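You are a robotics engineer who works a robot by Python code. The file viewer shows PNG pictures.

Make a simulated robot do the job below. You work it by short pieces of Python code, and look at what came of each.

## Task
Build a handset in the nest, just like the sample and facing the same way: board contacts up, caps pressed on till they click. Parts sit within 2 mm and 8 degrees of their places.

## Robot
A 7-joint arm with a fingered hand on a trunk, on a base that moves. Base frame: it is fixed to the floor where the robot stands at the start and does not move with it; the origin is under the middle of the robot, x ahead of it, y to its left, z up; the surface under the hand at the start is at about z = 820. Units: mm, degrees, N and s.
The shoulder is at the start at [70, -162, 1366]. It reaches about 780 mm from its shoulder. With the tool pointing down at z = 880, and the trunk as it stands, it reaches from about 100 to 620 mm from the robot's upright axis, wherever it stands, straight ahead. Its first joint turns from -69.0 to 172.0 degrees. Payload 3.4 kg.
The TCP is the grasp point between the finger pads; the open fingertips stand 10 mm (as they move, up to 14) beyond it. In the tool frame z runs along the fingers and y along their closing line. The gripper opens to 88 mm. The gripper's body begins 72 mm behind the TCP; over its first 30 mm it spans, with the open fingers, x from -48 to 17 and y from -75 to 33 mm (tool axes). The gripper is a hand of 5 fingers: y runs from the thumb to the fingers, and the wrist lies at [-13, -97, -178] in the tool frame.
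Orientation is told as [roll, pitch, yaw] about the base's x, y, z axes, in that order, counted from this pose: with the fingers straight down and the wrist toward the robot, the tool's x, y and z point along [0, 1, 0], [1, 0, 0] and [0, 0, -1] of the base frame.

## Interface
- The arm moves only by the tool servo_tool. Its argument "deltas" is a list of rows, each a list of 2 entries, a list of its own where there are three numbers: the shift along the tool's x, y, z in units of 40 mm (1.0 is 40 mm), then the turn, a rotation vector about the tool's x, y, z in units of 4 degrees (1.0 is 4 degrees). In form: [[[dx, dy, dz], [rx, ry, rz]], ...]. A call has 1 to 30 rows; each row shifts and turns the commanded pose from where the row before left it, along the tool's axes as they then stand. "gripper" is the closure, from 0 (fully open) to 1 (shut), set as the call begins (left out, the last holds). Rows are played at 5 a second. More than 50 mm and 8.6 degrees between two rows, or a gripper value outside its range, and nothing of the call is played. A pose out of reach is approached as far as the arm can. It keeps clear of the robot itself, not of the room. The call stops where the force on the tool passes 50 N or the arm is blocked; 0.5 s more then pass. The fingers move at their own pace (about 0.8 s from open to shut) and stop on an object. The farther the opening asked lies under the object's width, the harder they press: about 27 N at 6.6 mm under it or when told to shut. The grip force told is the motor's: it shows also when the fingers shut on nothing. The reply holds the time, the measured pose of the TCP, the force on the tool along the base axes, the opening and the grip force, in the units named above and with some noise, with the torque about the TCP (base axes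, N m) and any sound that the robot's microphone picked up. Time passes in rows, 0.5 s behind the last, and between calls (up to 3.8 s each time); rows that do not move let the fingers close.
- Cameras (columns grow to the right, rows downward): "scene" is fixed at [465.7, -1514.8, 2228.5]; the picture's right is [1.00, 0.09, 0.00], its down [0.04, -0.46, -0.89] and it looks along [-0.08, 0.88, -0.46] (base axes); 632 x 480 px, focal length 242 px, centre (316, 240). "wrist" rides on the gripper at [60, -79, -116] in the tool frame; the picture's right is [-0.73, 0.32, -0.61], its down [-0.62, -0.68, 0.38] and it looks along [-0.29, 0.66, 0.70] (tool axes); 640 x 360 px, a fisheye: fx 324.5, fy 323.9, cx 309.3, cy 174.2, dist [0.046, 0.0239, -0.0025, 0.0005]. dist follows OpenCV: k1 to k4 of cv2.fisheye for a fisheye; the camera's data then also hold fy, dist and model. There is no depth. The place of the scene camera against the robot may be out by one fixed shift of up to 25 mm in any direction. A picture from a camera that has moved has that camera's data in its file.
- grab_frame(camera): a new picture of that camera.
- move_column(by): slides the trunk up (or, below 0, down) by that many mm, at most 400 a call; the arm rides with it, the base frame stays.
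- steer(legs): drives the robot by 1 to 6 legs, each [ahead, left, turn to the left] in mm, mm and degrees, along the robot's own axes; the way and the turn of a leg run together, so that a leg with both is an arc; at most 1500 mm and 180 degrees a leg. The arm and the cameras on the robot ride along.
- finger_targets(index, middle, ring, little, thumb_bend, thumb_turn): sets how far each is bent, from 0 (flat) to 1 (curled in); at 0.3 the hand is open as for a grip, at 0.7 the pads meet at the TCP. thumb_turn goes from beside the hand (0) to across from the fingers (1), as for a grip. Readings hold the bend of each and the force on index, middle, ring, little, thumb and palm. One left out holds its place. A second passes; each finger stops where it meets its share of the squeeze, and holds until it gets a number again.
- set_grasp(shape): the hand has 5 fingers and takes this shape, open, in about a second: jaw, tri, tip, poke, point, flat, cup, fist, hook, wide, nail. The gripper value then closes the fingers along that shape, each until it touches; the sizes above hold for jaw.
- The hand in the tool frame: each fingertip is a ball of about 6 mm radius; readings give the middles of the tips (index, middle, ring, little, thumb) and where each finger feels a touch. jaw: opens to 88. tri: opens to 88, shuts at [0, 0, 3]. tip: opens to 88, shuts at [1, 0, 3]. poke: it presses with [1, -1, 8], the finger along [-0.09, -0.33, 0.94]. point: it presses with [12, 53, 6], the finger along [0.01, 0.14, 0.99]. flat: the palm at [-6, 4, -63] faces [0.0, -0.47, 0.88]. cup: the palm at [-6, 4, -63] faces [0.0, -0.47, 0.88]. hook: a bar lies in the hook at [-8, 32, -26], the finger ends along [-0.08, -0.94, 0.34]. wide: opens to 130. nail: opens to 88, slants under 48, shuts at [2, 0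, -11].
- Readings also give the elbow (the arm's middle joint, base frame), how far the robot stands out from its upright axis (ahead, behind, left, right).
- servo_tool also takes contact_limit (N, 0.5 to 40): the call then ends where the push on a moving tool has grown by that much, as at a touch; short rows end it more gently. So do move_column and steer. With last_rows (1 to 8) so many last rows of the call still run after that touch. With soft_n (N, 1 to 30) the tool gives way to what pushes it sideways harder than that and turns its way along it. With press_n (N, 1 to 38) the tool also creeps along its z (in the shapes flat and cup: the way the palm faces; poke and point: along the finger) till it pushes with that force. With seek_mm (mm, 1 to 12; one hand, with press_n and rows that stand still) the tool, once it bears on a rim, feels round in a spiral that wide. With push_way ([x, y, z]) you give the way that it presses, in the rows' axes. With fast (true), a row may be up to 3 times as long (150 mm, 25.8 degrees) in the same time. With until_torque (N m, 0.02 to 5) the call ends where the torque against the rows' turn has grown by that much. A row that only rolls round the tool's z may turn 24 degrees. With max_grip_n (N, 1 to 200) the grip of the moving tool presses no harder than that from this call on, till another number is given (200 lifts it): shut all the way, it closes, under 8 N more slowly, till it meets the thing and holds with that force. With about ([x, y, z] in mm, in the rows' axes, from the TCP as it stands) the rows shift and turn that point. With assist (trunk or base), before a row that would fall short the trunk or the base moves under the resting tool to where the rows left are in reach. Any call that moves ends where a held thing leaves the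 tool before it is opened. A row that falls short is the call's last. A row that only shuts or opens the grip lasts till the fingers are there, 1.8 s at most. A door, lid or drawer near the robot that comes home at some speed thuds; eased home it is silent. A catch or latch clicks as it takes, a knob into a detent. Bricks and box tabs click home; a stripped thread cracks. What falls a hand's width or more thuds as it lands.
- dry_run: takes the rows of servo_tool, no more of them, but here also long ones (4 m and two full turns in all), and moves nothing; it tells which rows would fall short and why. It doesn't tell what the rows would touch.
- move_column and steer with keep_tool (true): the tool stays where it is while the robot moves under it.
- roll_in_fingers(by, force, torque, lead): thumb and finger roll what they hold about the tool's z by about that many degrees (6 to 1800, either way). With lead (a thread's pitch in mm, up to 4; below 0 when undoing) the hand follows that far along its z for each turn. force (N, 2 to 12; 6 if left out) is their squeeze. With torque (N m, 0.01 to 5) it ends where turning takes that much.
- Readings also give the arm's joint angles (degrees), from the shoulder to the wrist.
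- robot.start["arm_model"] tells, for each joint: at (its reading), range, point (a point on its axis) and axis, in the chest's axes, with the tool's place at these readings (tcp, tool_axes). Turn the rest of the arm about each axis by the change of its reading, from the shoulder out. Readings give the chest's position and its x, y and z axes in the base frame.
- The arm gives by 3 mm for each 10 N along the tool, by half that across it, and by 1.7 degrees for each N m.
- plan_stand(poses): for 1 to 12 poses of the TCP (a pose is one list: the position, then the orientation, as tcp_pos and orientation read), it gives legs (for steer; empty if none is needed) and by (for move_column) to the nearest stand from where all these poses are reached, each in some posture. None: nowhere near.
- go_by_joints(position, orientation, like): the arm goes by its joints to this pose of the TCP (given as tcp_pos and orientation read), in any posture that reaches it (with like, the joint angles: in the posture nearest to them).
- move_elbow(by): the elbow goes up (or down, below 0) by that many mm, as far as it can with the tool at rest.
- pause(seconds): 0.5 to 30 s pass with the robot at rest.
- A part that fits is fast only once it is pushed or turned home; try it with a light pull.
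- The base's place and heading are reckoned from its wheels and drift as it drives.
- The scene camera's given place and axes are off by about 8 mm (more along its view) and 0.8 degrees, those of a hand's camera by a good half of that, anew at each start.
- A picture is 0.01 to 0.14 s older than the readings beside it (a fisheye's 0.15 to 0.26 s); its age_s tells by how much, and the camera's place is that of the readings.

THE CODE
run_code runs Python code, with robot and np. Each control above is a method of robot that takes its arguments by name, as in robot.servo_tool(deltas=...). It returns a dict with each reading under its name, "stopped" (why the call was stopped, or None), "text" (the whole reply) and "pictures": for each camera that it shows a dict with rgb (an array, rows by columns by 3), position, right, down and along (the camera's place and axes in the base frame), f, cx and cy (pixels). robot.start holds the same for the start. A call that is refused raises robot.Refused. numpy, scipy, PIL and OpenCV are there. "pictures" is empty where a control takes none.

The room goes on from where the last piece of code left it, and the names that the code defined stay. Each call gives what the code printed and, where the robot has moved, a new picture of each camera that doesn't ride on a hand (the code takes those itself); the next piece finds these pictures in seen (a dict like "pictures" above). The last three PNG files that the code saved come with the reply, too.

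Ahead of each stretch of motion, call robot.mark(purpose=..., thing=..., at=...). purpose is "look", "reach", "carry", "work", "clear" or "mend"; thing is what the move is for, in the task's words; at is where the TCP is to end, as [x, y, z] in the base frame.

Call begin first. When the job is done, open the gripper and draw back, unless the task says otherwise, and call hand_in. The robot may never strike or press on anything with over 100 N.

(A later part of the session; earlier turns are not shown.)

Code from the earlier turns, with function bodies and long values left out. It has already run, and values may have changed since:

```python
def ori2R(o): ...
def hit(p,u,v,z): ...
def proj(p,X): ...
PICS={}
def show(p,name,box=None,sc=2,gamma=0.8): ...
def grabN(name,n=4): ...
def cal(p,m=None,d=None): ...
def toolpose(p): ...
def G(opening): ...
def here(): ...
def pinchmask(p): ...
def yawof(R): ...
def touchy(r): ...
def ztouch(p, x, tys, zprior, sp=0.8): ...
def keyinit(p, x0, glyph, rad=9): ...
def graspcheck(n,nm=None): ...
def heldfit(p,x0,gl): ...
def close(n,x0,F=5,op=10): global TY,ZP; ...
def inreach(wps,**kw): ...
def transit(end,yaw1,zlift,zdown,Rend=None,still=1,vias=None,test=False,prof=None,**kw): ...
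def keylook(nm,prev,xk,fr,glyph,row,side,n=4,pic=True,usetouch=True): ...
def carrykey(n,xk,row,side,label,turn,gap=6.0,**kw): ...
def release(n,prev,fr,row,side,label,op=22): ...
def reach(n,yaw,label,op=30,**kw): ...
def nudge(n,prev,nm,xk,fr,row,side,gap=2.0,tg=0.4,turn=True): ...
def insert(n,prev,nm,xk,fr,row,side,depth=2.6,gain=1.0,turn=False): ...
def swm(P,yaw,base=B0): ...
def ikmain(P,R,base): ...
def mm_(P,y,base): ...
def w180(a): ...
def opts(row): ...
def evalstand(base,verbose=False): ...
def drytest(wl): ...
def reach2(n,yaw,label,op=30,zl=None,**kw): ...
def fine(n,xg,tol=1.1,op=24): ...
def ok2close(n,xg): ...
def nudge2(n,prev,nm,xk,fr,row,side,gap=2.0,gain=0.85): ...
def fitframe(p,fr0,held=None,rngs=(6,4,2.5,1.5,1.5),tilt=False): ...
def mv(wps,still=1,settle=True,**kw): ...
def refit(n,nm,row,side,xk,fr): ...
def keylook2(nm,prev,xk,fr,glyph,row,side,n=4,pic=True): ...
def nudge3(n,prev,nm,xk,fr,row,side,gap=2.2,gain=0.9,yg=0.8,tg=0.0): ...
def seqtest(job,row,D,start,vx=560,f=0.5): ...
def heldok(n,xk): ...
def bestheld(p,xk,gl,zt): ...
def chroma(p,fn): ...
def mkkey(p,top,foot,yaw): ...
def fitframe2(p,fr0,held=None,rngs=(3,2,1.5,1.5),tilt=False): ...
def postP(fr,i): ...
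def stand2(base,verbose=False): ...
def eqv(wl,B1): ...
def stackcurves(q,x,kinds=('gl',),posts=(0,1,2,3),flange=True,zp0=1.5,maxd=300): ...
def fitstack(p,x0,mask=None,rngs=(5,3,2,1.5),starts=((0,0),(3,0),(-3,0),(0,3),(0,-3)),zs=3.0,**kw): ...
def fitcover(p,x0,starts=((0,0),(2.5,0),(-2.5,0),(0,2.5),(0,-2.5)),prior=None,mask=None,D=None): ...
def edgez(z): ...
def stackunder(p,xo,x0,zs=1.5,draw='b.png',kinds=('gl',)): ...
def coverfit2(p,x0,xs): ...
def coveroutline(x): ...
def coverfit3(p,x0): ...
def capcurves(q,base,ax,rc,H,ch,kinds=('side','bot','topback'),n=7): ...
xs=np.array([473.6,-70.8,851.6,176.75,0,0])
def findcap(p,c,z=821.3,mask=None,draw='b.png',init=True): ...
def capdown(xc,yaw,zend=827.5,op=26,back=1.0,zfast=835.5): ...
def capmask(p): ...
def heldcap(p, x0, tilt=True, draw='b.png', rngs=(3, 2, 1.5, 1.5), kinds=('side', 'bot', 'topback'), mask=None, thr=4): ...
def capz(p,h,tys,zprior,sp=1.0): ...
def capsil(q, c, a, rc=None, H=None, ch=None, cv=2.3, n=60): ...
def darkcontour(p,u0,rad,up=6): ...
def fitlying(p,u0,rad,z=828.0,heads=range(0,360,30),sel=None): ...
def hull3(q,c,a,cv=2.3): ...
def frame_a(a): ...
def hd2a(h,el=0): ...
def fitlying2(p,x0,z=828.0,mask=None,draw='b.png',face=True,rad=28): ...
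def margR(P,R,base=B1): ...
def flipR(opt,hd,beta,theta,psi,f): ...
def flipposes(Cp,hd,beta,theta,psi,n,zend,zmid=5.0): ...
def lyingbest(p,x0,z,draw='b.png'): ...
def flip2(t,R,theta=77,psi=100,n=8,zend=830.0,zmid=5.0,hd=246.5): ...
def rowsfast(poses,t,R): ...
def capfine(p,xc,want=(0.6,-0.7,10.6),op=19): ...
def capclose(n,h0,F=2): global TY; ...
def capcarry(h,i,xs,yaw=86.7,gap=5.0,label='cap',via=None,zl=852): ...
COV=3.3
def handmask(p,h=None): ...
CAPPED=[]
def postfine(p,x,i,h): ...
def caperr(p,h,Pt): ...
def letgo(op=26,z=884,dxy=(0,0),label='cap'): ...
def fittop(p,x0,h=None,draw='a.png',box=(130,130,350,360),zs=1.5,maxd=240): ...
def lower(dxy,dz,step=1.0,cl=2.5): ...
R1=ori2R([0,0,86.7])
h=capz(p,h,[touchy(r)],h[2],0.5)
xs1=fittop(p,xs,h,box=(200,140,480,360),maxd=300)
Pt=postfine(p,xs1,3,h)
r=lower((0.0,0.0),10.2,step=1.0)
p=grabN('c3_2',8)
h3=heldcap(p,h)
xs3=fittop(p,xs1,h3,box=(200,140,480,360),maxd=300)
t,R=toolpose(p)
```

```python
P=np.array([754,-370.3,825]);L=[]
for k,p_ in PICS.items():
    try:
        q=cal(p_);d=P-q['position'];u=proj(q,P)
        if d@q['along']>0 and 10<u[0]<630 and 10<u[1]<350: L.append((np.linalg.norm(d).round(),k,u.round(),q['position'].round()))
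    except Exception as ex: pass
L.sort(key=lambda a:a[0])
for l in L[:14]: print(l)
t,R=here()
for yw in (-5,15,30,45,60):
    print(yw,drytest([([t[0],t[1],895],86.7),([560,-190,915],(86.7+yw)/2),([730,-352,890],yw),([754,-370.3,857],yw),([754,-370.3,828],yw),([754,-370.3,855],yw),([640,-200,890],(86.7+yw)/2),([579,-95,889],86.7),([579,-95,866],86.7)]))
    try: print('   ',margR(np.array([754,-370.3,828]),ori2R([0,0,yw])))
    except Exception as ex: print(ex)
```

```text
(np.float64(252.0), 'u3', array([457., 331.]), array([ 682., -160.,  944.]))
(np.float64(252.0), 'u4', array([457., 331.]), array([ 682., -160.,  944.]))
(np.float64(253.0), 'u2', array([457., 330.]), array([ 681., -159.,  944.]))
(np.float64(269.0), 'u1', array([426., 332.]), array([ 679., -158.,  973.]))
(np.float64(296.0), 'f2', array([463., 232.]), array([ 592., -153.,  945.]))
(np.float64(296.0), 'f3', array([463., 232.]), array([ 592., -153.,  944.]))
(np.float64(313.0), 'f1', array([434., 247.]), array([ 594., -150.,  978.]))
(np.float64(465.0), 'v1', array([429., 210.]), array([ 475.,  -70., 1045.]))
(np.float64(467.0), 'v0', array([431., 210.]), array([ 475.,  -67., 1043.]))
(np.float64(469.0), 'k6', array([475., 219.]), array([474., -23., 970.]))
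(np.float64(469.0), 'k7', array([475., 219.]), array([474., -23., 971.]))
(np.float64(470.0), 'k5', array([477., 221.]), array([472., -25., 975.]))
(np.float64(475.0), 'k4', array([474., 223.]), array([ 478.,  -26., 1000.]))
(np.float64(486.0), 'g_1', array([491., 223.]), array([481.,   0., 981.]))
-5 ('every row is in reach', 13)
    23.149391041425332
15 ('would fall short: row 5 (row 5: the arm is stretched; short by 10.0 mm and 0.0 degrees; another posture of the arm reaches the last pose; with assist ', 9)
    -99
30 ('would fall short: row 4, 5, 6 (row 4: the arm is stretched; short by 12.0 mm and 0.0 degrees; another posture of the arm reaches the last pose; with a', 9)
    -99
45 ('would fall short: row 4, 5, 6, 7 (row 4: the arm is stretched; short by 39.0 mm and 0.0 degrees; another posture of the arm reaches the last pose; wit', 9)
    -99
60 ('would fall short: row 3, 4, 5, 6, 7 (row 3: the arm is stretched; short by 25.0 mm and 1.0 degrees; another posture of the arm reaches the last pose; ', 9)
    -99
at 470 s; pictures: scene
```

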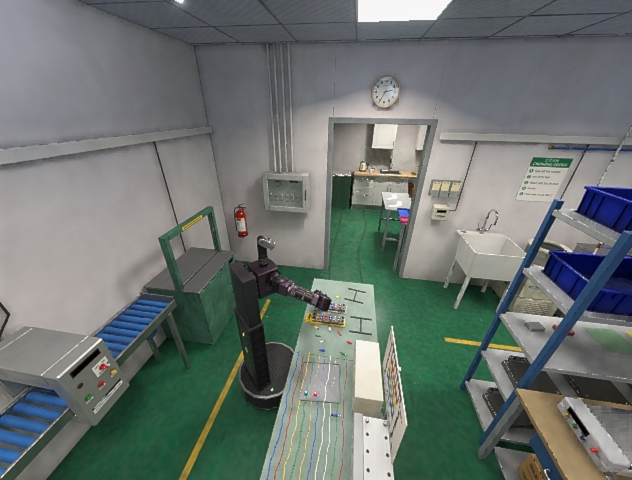

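```python
show(PICS['u1'],'a.png',sc=2,gamma=0.7);show(PICS['f1'],'b.png',sc=2,gamma=0.7);show(PICS['v1'],'c.png',sc=2,gamma=0.7)
```

```text
at 470 s; pictures: a.png, b.png, c.png
```

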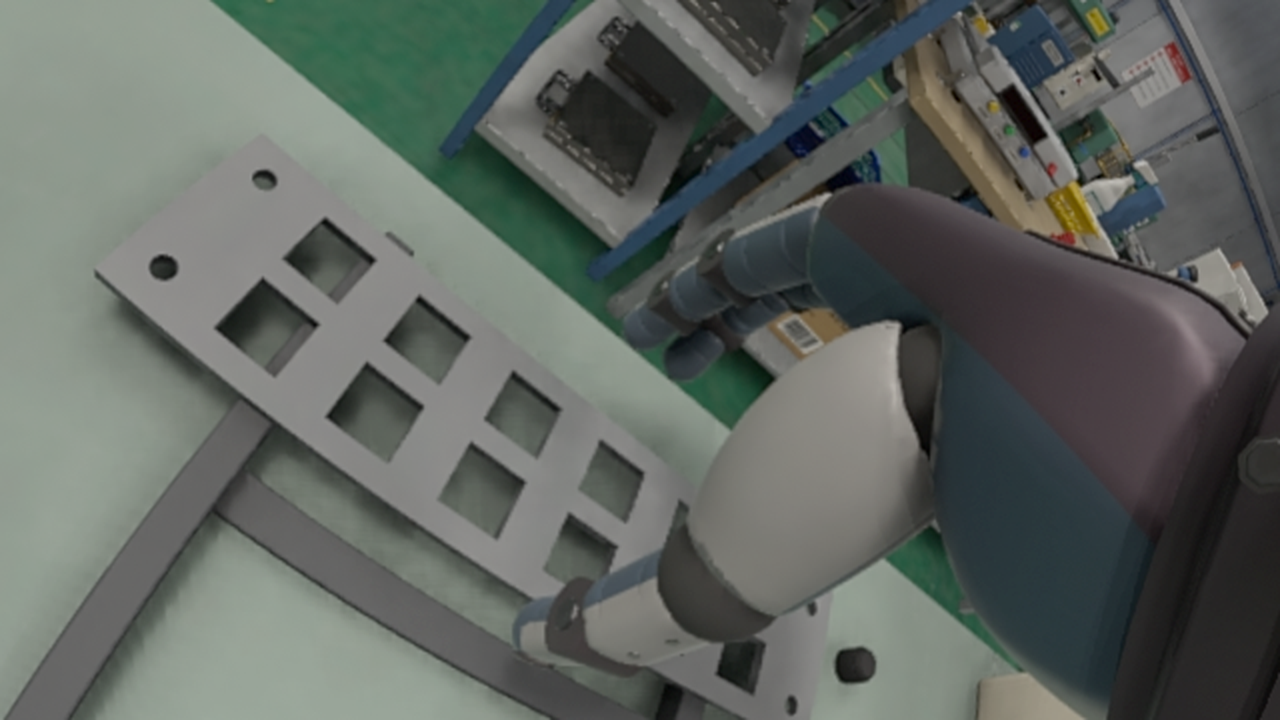

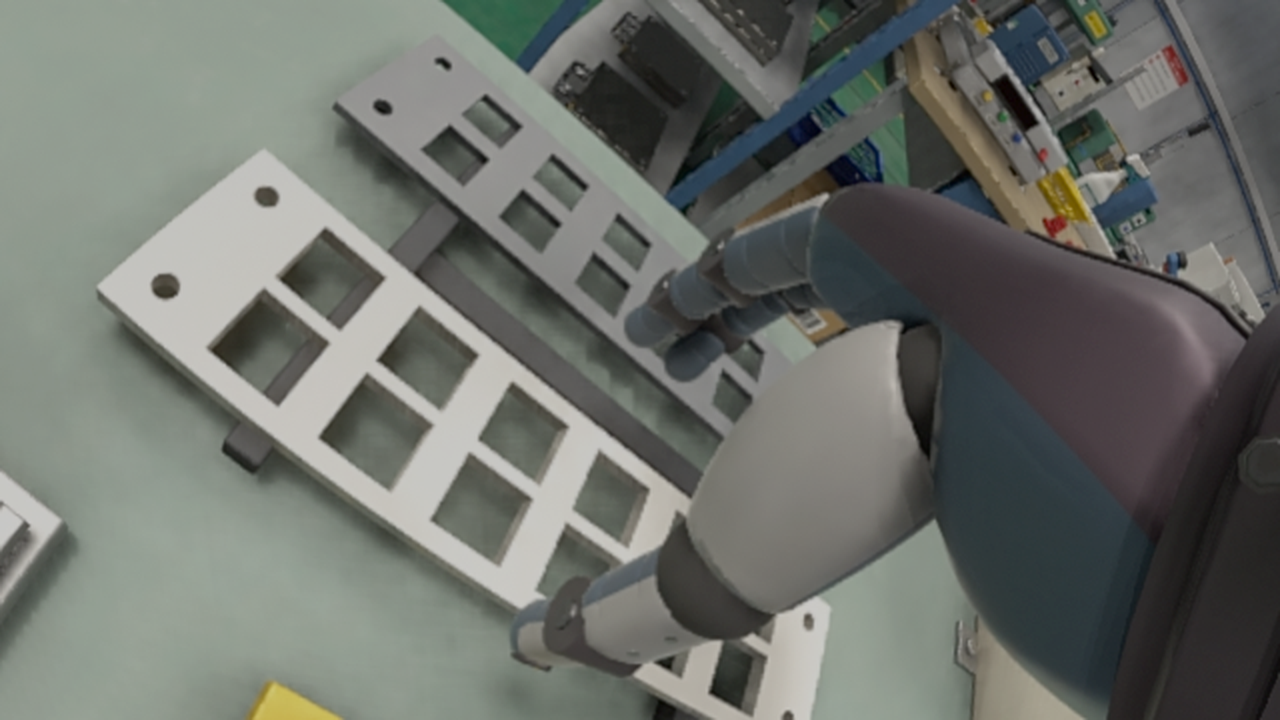

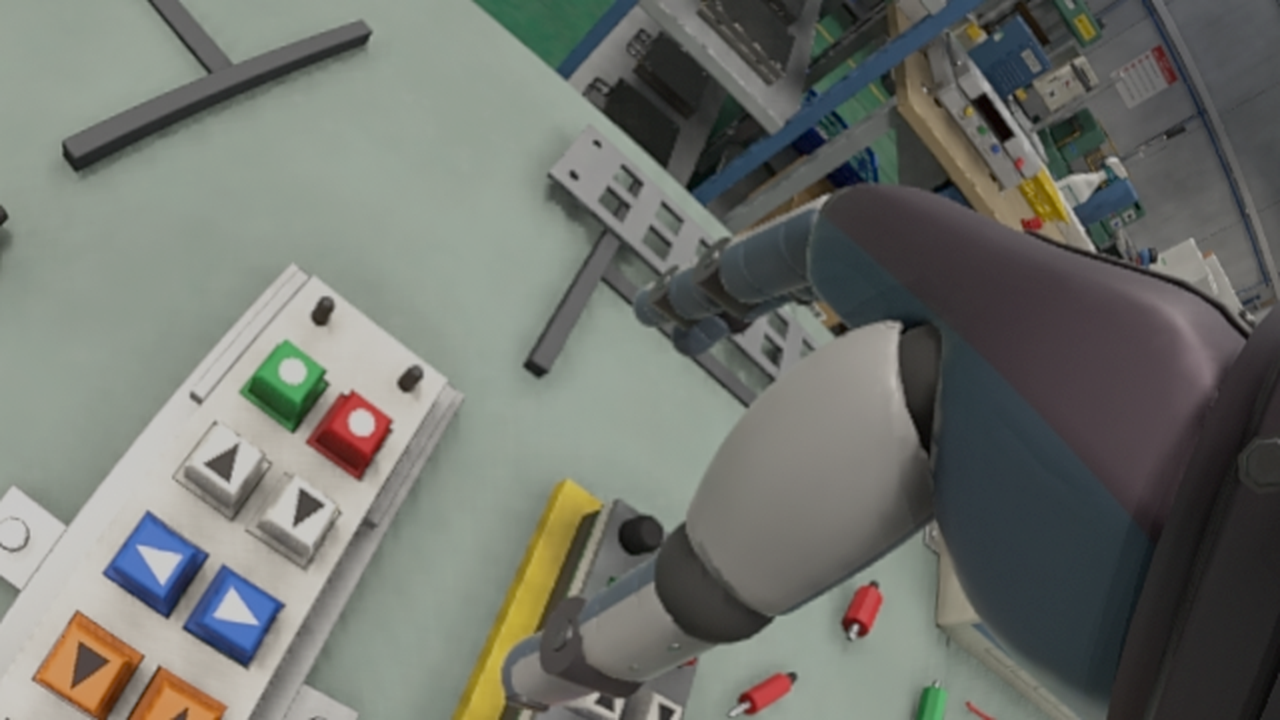

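```python
print('u1',hit(cal(PICS['u1']),490,338,820).round(),hit(cal(PICS['u1']),498,331,820).round())
print('f1',hit(cal(PICS['f1']),487,307,820).round(),hit(cal(PICS['f1']),478,330,820).round(),hit(cal(PICS['f1']),486,358,820).round())
print('v1',hit(cal(PICS['v1']),468,312,820).round(),hit(cal(PICS['v1']),464,268,820).round(),hit(cal(PICS['v1']),520,358,820).round())
print('rail u1',hit(cal(PICS['u1']),338,346,830).round())
s=seen['scene'];show(s,'a.png',box=(290,270,410,420),sc=6,gamma=0.9)
```

```text
u1 [ 784. -499.  820.] [ 798. -521.  820.]
f1 [ 739. -494.  820.] [ 706. -473.  820.] [ 681. -495.  820.]
v1 [ 649. -493.  820.] [ 714. -477.  820.] [ 627. -710.  820.]
rail u1 [ 717. -281.  830.]
at 470 s; pictures: a.png
```

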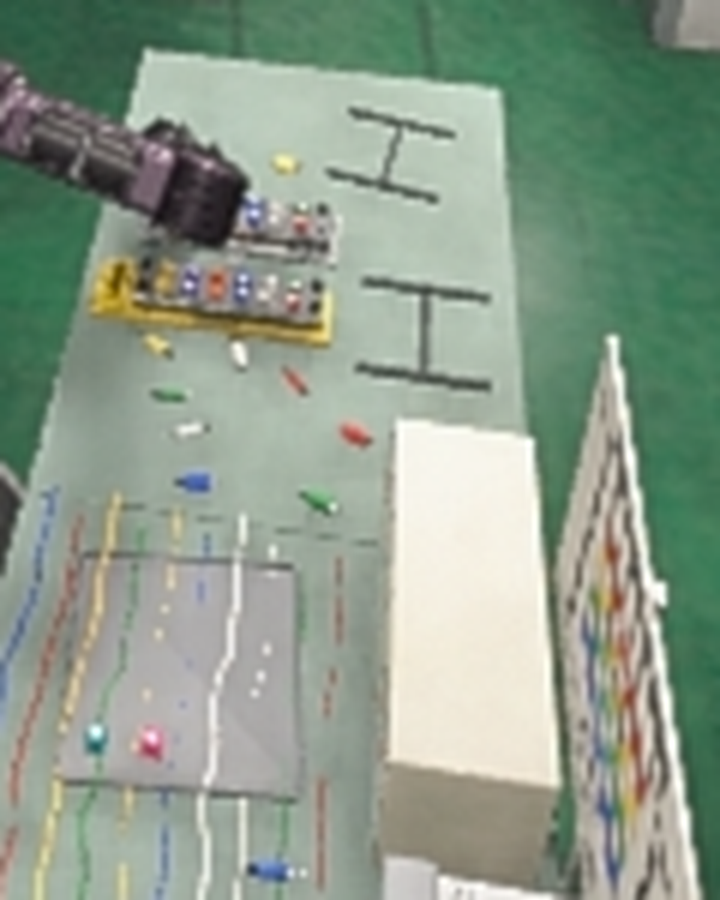

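```python
CAPPED.append(3)
r=letgo(op=20,z=887)
p1=grabN('c3_r',3)
robot.mark(purpose='reach',thing='cap',at=[754,-370.3,830.0])
r=mv([([385,-95,902],ori2R([0,0,82])),([560,-220,912],ori2R([0,0,38])),([735,-356,885],ori2R([0,0,-5])),([753,-370.3,857],ori2R([0,0,-5]))],v=40,w=7.5,acc=12,blend=25,still=0,gripper=G(26))
p=grabN('c4_a',6)
xc=findcap(p,[754,-370.3],z=820.3)
show(p1,'a.png',box=(160,130,400,360),sc=4,gamma=0.6)
show(p,'c.png',sc=1.6,gamma=0.7)
print(r['elbow'] if 'elbow' in r else r.keys())
```

```text
t 472.3 stop None tcp [366.6, -79.6, 887.6] ori [-0.2, -0.1, 86.7] F [-0.5, -0.2, -0.1] T [-0.01, 0.04, -0.03] open 16.6 gf 0.1
t 476.7 stop None tcp [752.4, -372.5, 855.7] ori [-0.2, 0.2, -5.0] F [-0.3, 1.0, 0.0] T [0.01, -0.01, -0.03] open 27.1 gf 0.1
   q [70.5, 65.1, -112.9, 41.3, 90.3, -25.0, 40.2]
t 477.2 stop None tcp [752.4, -372.4, 855.8] ori [-0.1, 0.2, -5.0] F [0.8, -0.5, 0.6] T [-0.01, -0.04, -0.01] open 27.1 gf 0.0
cap [ 754.22 -374.12] 34 0.28 in tool [-1.48  2.13 35.49]
[426.0, -405.8, 1164.0]
at 477 s; pictures: scene, b.png, a.png, c.png
```

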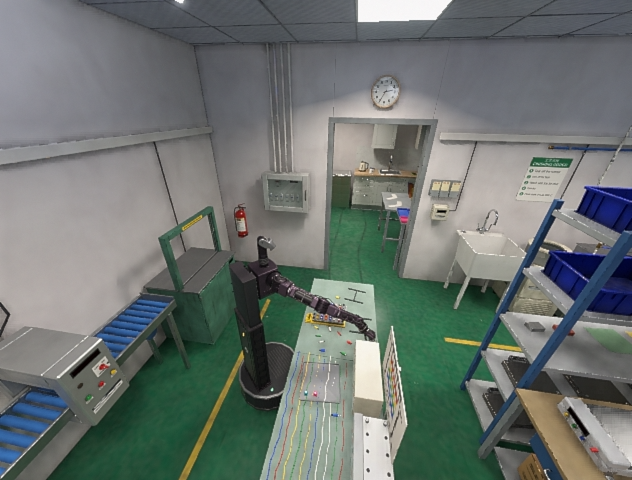

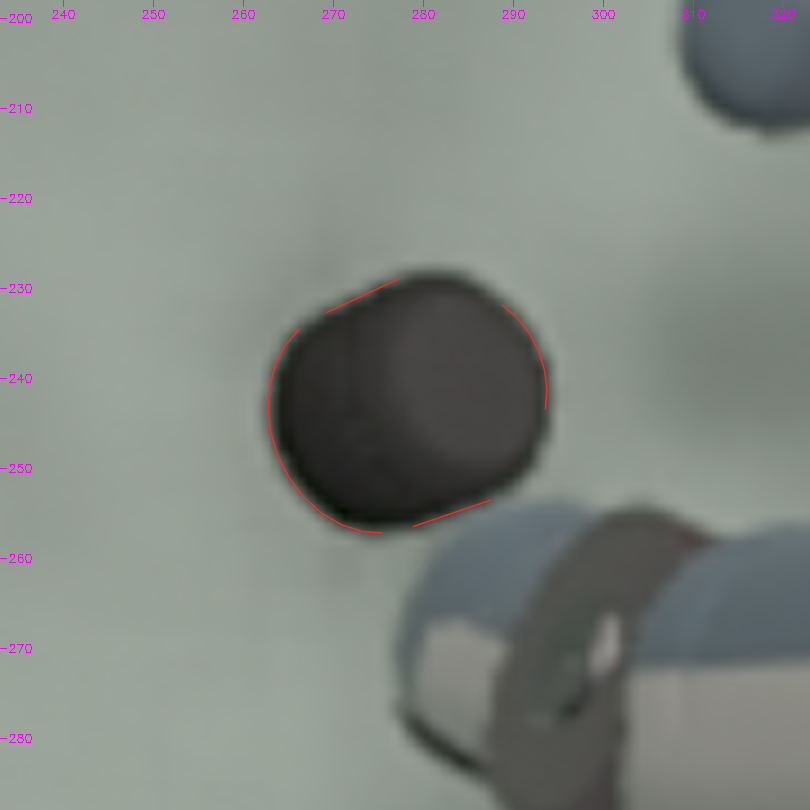

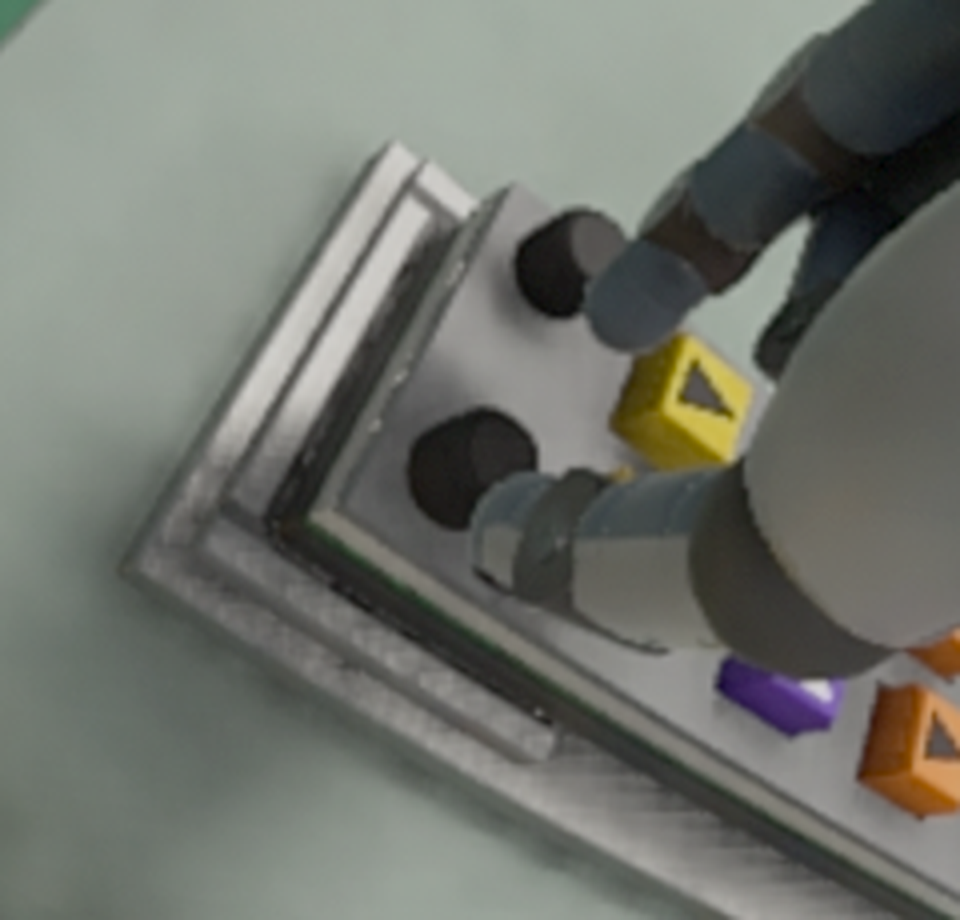

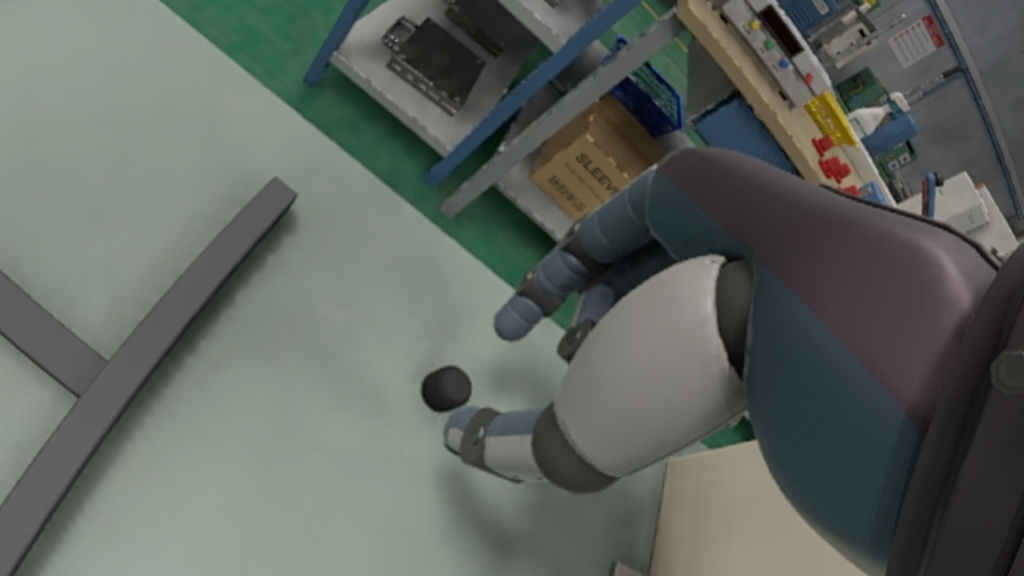

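```python
r=capdown(xc,-5)
print(r['joint angles'])
p=grabN('c4_g',8)
xc=findcap(p,xc,z=820.3,mask=pinchmask(p),init=False)
```

```text
t 481.0 stop None tcp [755.5, -374.0, 831.1] ori [0.0, -0.1, -5.0] F [0.2, -0.1, 0.9] T [-0.03, 0.03, -0.02] open 27.1 gf 0.0
15 time: 481.0
tcp_pos: [755.5, -374.0, 831.1]
orientation: [0.0, -0.1, -5.0]
force: [0.2, -0.1, 0.9]
ft_torque: [-0.03, 0.03, -0.02]
opening: 27.1
gripper_force: 0.0
shape: tip
bend: [0.58, 0.93, 0.95, 0.96, 0.58, 1.0]
finger forces: [0.1, 0.0, 0.0, 0.0, 0.1, 0.0]
fingertips: [[0.4, 18.9, 3.2], [-6.4,
t 481.5 stop None tcp [755.6, -374.0, 831.3] ori [0.1, -0.2, -5.0] F [-0.6, -0.2, 0.3] T [0.01, 0.03, 0.0] open 27.1 gf 0.0
None [0.4, 18.9, 3.2] [-0.2, -20.5, 2.4] [0.04, -0.01, 0.0]
[62.5, 60.1, -107.0, 31.1, 99.7, -22.8, 29.8]
cap [ 755.41 -374.47] 32 0.33 in tool [-0.49 -0.17 11.  ]
at 482 s; pictures: scene, b.png
```

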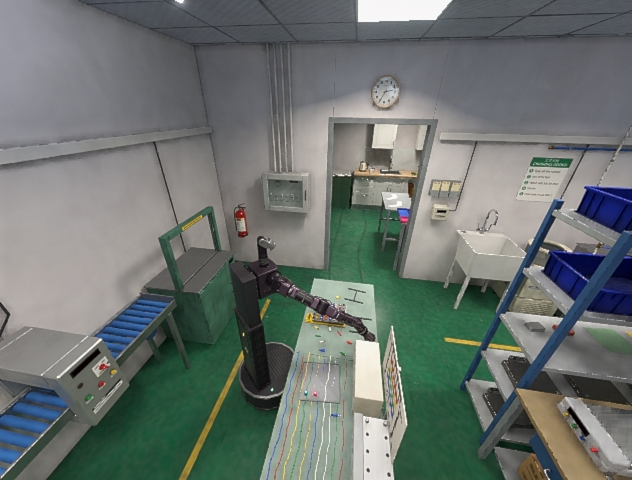

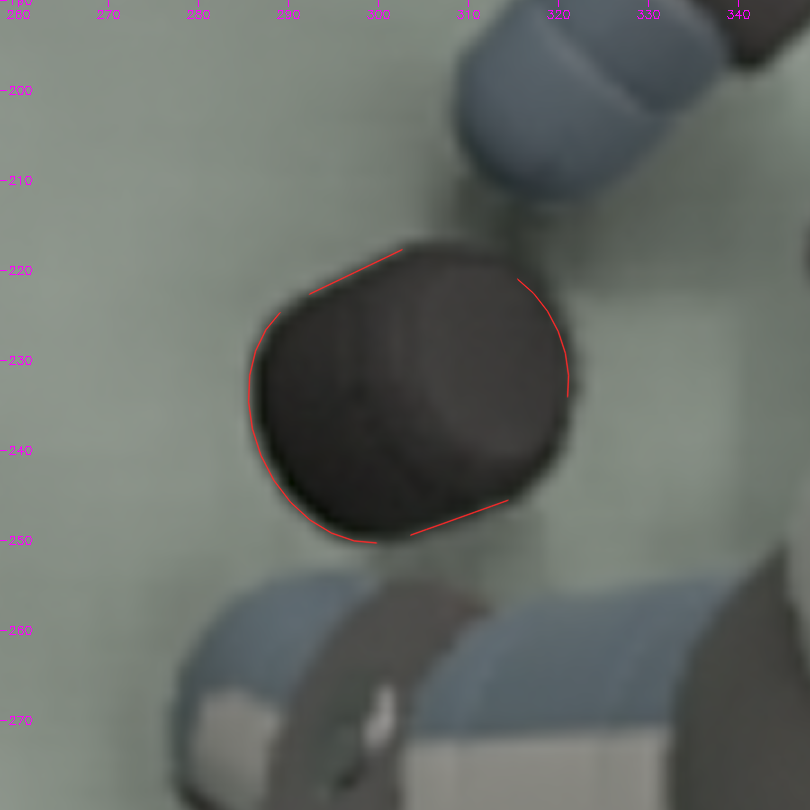

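```python
h=capclose('c4',np.array([-0.3,-0.4,10.6]))
```

```text
t 482.9 stop None tcp [755.6, -374.1, 831.4] ori [0.1, -0.2, -5.0] F [-0.2, 0.3, -0.4] T [0.02, 0.0, -0.01] open 9.2 gf 1.8
[0.7, 9.6, 3.3] [0.0, -12.9, 2.6] [[0.6, 6.3, 3.5], None, None, None, [-0.1, -8.3, 2.7]] [2.4, 0.0, 0.0, 0.2, 2.4, 0.0]
held [-0.15 -1.07 10.6  -0.29  0.45] 21 0.15 [(7, -0.05), (0, None), (7, -0.83), (7, -0.15)]
  z by touch 10.49 prior 10.60 -> 10.53 [-0.12 -1.11 10.53 -0.29  0.45]
at 483 s; pictures: scene, b.png
```

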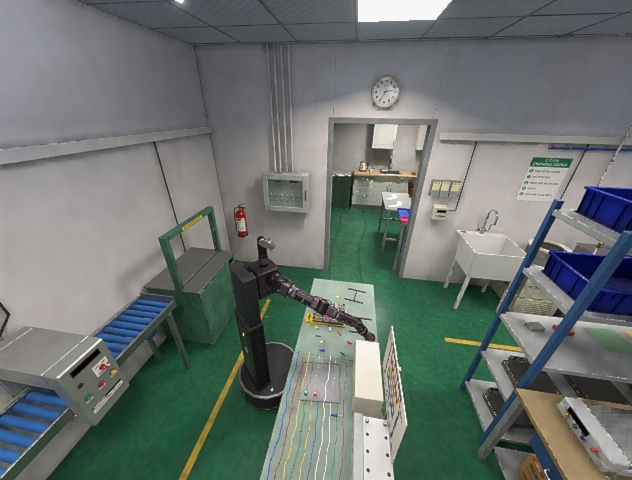

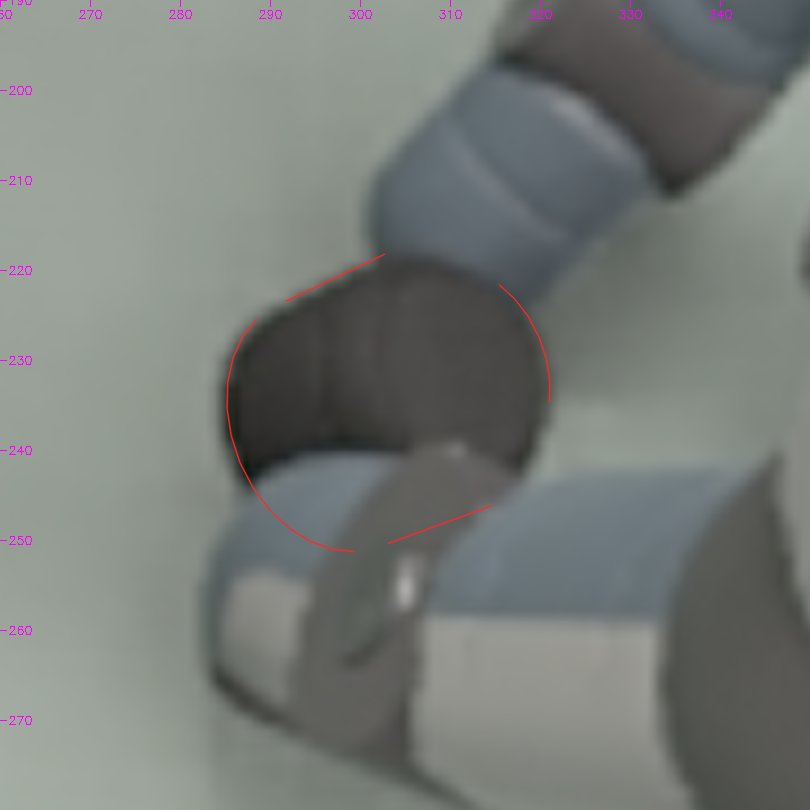

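```python
r=capcarry(h,1,xs,yaw=86.7,gap=4,via=[([720,-320,872],ori2R([0,0,10])),([620,-150,893],ori2R([0,0,70]))],zl=848)
print(r['fingertips'][0],r['fingertips'][4],r.get('touch'),r['finger forces'])
p=grabN('c4_1',8)
h=heldcap(p,h);h=capz(p,h,[touchy(r)],h[2],0.5)
xs1=fittop(p,xs,h,box=(130,100,380,330),maxd=300);Pt=postfine(p,xs1,1,h);e=caperr(p,h,Pt)
show(p,'c.png',sc=1.6,gamma=0.7)
```

```text
t 488.0 stop None tcp [577.2, -92.7, 874.8] ori [0.0, 0.3, 86.7] F [-0.9, -0.3, -0.1] T [-0.01, 0.01, 0.02] open 9.3 gf 1.8
   q [72.8, 60.4, -98.9, 74.0, 117.3, -35.0, -48.0]
t 488.5 stop None tcp [577.4, -93.1, 874.9] ori [0.0, 0.3, 86.7] F [-0.3, 0.6, 0.8] T [0.01, -0.02, 0.0] open 9.3 gf 2.4
[-0.7, 9.8, 3.9] [0.0, -12.9, 2.6] [[-0.3, 5.8, 3.7], None, None, None, [0.6, -8.1, 3.4]] [2.3, 0.0, 0.0, 0.0, 2.2, 0.0]
held [ 0.19 -1.45 10.53 -0.08  0.72] 20 0.11 [(7, -0.07), (0, None), (6, -0.14), (7, -0.05)]
  z by touch 10.53 prior 10.53 -> 10.53 [ 0.19 -1.45 10.53 -0.08  0.72]
stack [473.08 -70.5  850.84 176.82] 204 0.22
 post [578.92 -94.4  854.14] -> [579.15 -94.29] 1 0.09
 ERR cap base - post tip [-2.02 -0.31  2.84]
at 489 s; pictures: scene, b.png, a.png, c.png
```

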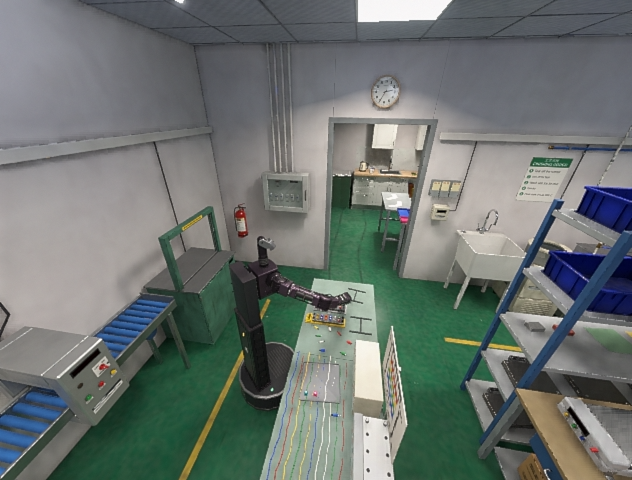

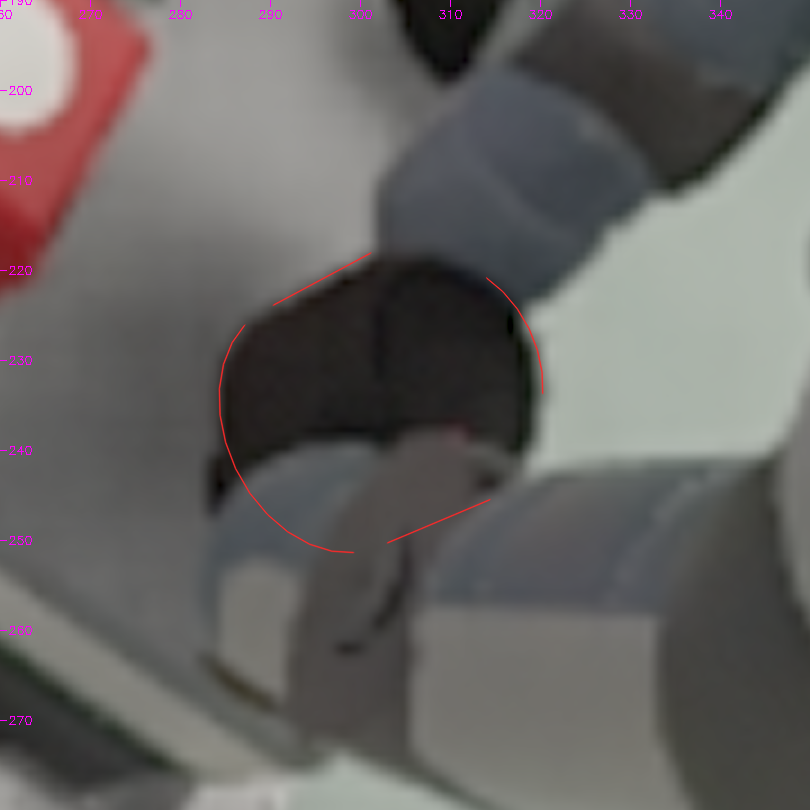

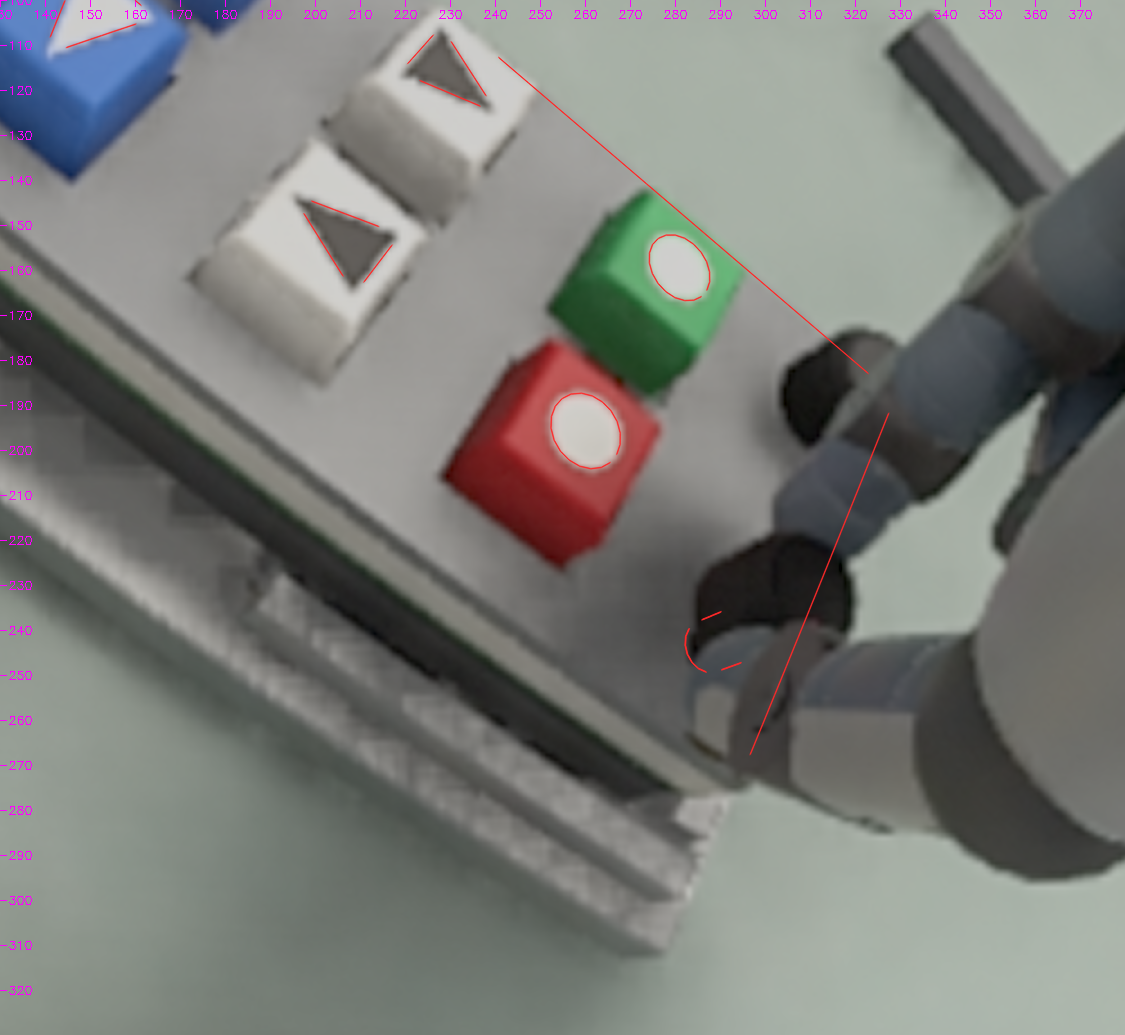

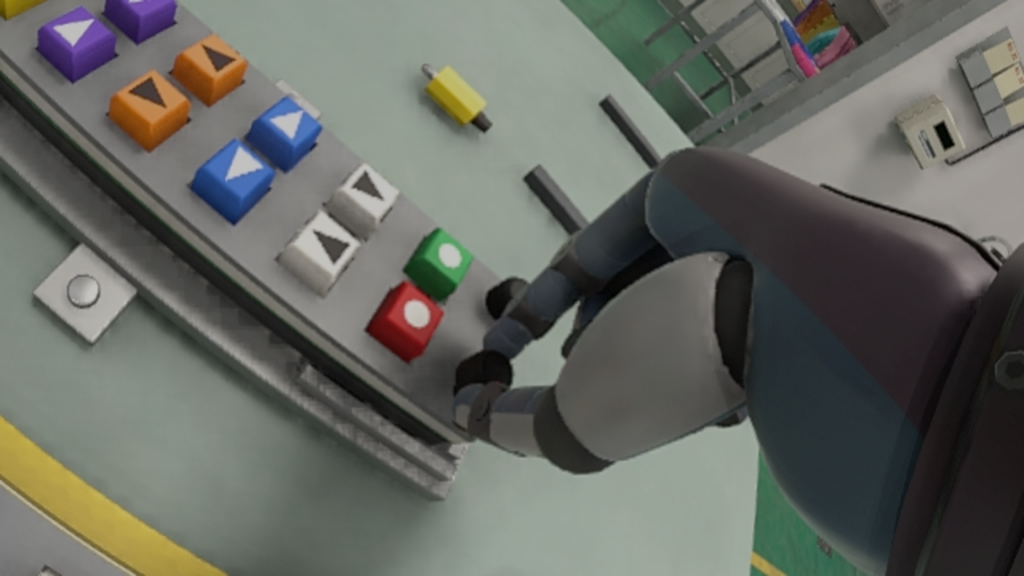

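```python
r=lower((1.9,0.3),0.8,step=1.0)
p=grabN('c4_2',8)
h=heldcap(p,h);h=capz(p,h,[touchy(r)],h[2],0.3)
xs1=fittop(p,xs1,h,box=(130,100,380,330),maxd=300);Pt=postfine(p,xs1,1,h);e=caperr(p,h,Pt)
```

```text
t 489.1 stop None tcp [579.2, -93.0, 874.2] ori [0.0, 0.3, 86.7] F [-0.1, 0.3, 0.5] T [0.02, 0.01, -0.01] open 9.3 gf 2.1
t 489.6 stop None tcp [579.2, -93.0, 874.1] ori [0.0, 0.3, 86.7] F [-1.0, 0.2, 0.1] T [0.02, 0.01, -0.01] open 9.3 gf 1.8
[-0.7, 9.8, 3.9] [0.0, -12.9, 2.6] [[-0.5, 5.8, 3.9], None, None, None, [0.8, -8.8, 2.8]] [2.4, 0.0, 0.0, 0.0, 2.3, 0.0] [-0.42, 0.17, 0.18]
held [ 0.19 -1.52 10.53 -0.08  0.85] 19 0.08 [(7, -0.06), (0, None), (5, -0.1), (7, -0.05)]
  z by touch 9.91 prior 10.53 -> 10.45 [ 0.23 -1.57 10.45 -0.08  0.85]
stack [473.7  -70.21 850.71 176.87] 206 0.19
 post [579.55 -94.04 854.01] -> [579.78 -94.14] 3 0.06
 ERR cap base - post tip [-0.88 -0.48  2.25]
at 490 s; pictures: scene, b.png, a.png
```

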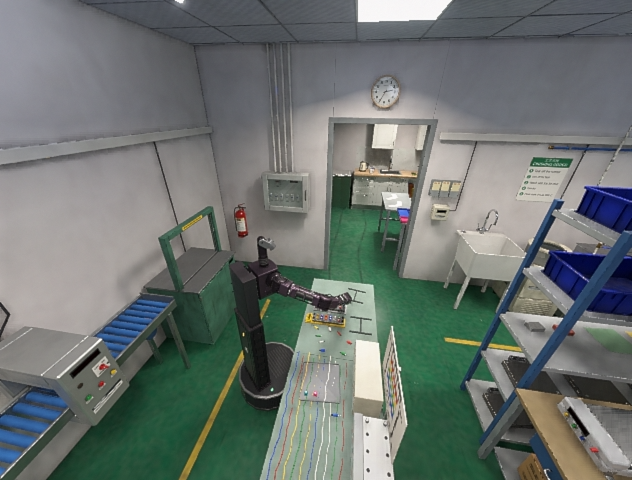

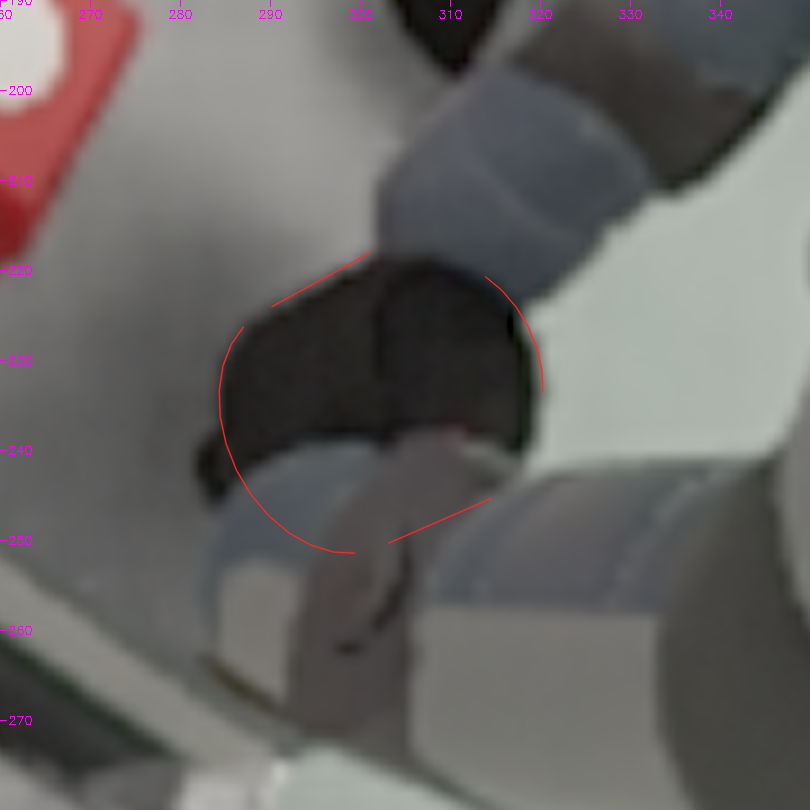

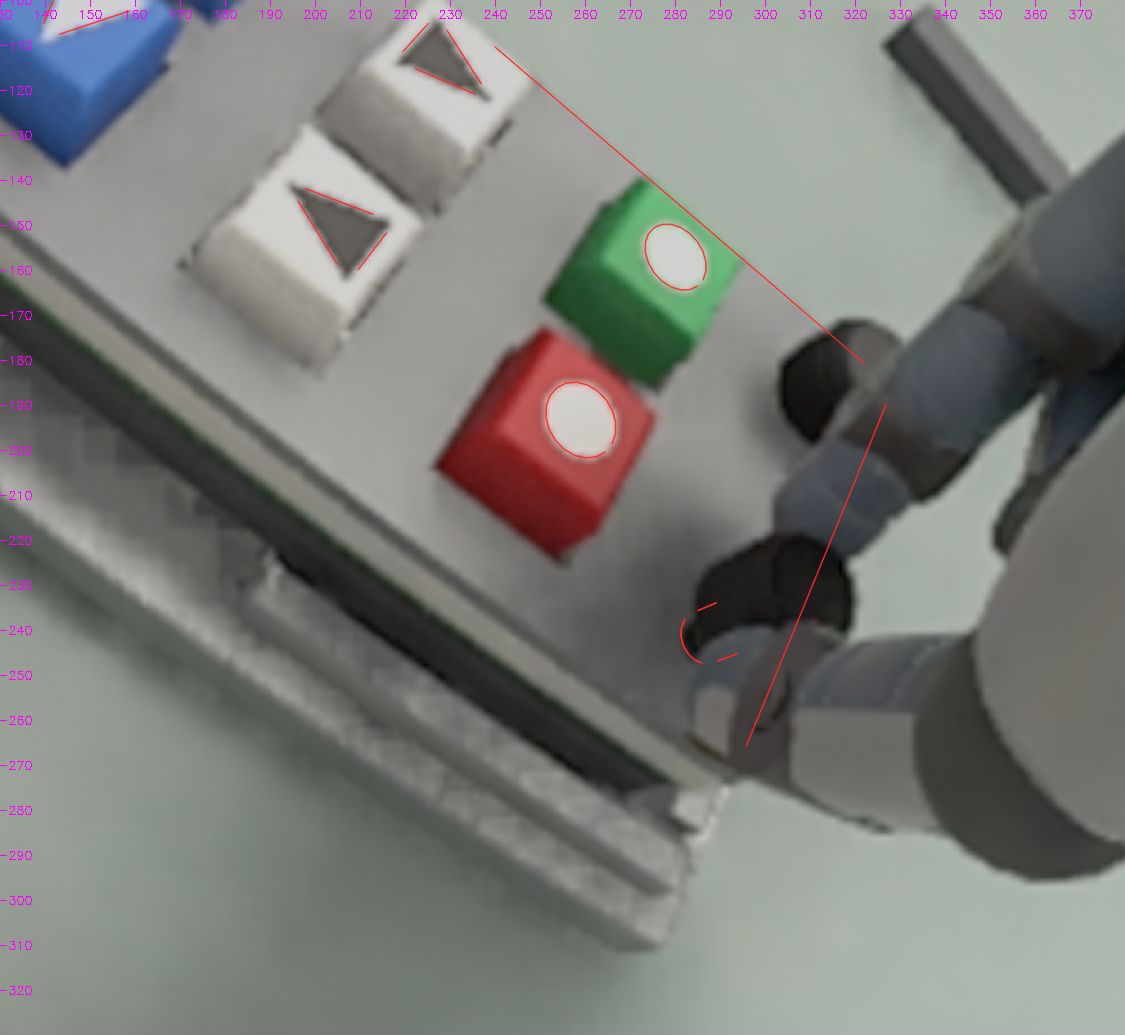

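```python
r=lower((0.8,0.35),8.5,step=0.95)
p=grabN('c4_3',8)
h3=heldcap(p,h);xs3=fittop(p,xs1,h3,box=(130,100,380,330),maxd=300);t,R=toolpose(p);print('cap base rel post@cover',(t+R@h3[:3]-postP(xs3,1)-[0,0,COV]).round(2))
```

```text
t 492.0 stop None tcp [580.2, -93.3, 866.9] ori [0.0, 0.3, 86.7] F [0.1, -1.0, -0.2] T [-0.01, 0.01, -0.01] open 11.1 gf 2.1
t 492.5 stop None tcp [580.2, -93.3, 866.9] ori [0.0, 0.3, 86.7] F [0.2, -0.4, 0.5] T [0.01, 0.02, 0.01] open 9.8 gf 2.0
[0.8, 8.9, 3.0] [0.2, -13.4, 2.9] [[-0.1, 4.8, 1.8], None, None, None, [0.9, -8.7, 1.4]] [1.5, 0.0, 0.1, 0.0, 1.9, 0.0] [-0.18, -0.45, -0.21]
held [-0.39 -1.13 10.45 -0.25  0.97] 20 0.18 [(6, -0.05), (0, None), (7, -0.56), (7, -0.19)]
stack [473.85 -71.07 851.15 176.79] 177 0.23
cap base rel post@cover [0.86 0.53 2.01]
at 492 s; pictures: scene, b.png, a.png
```

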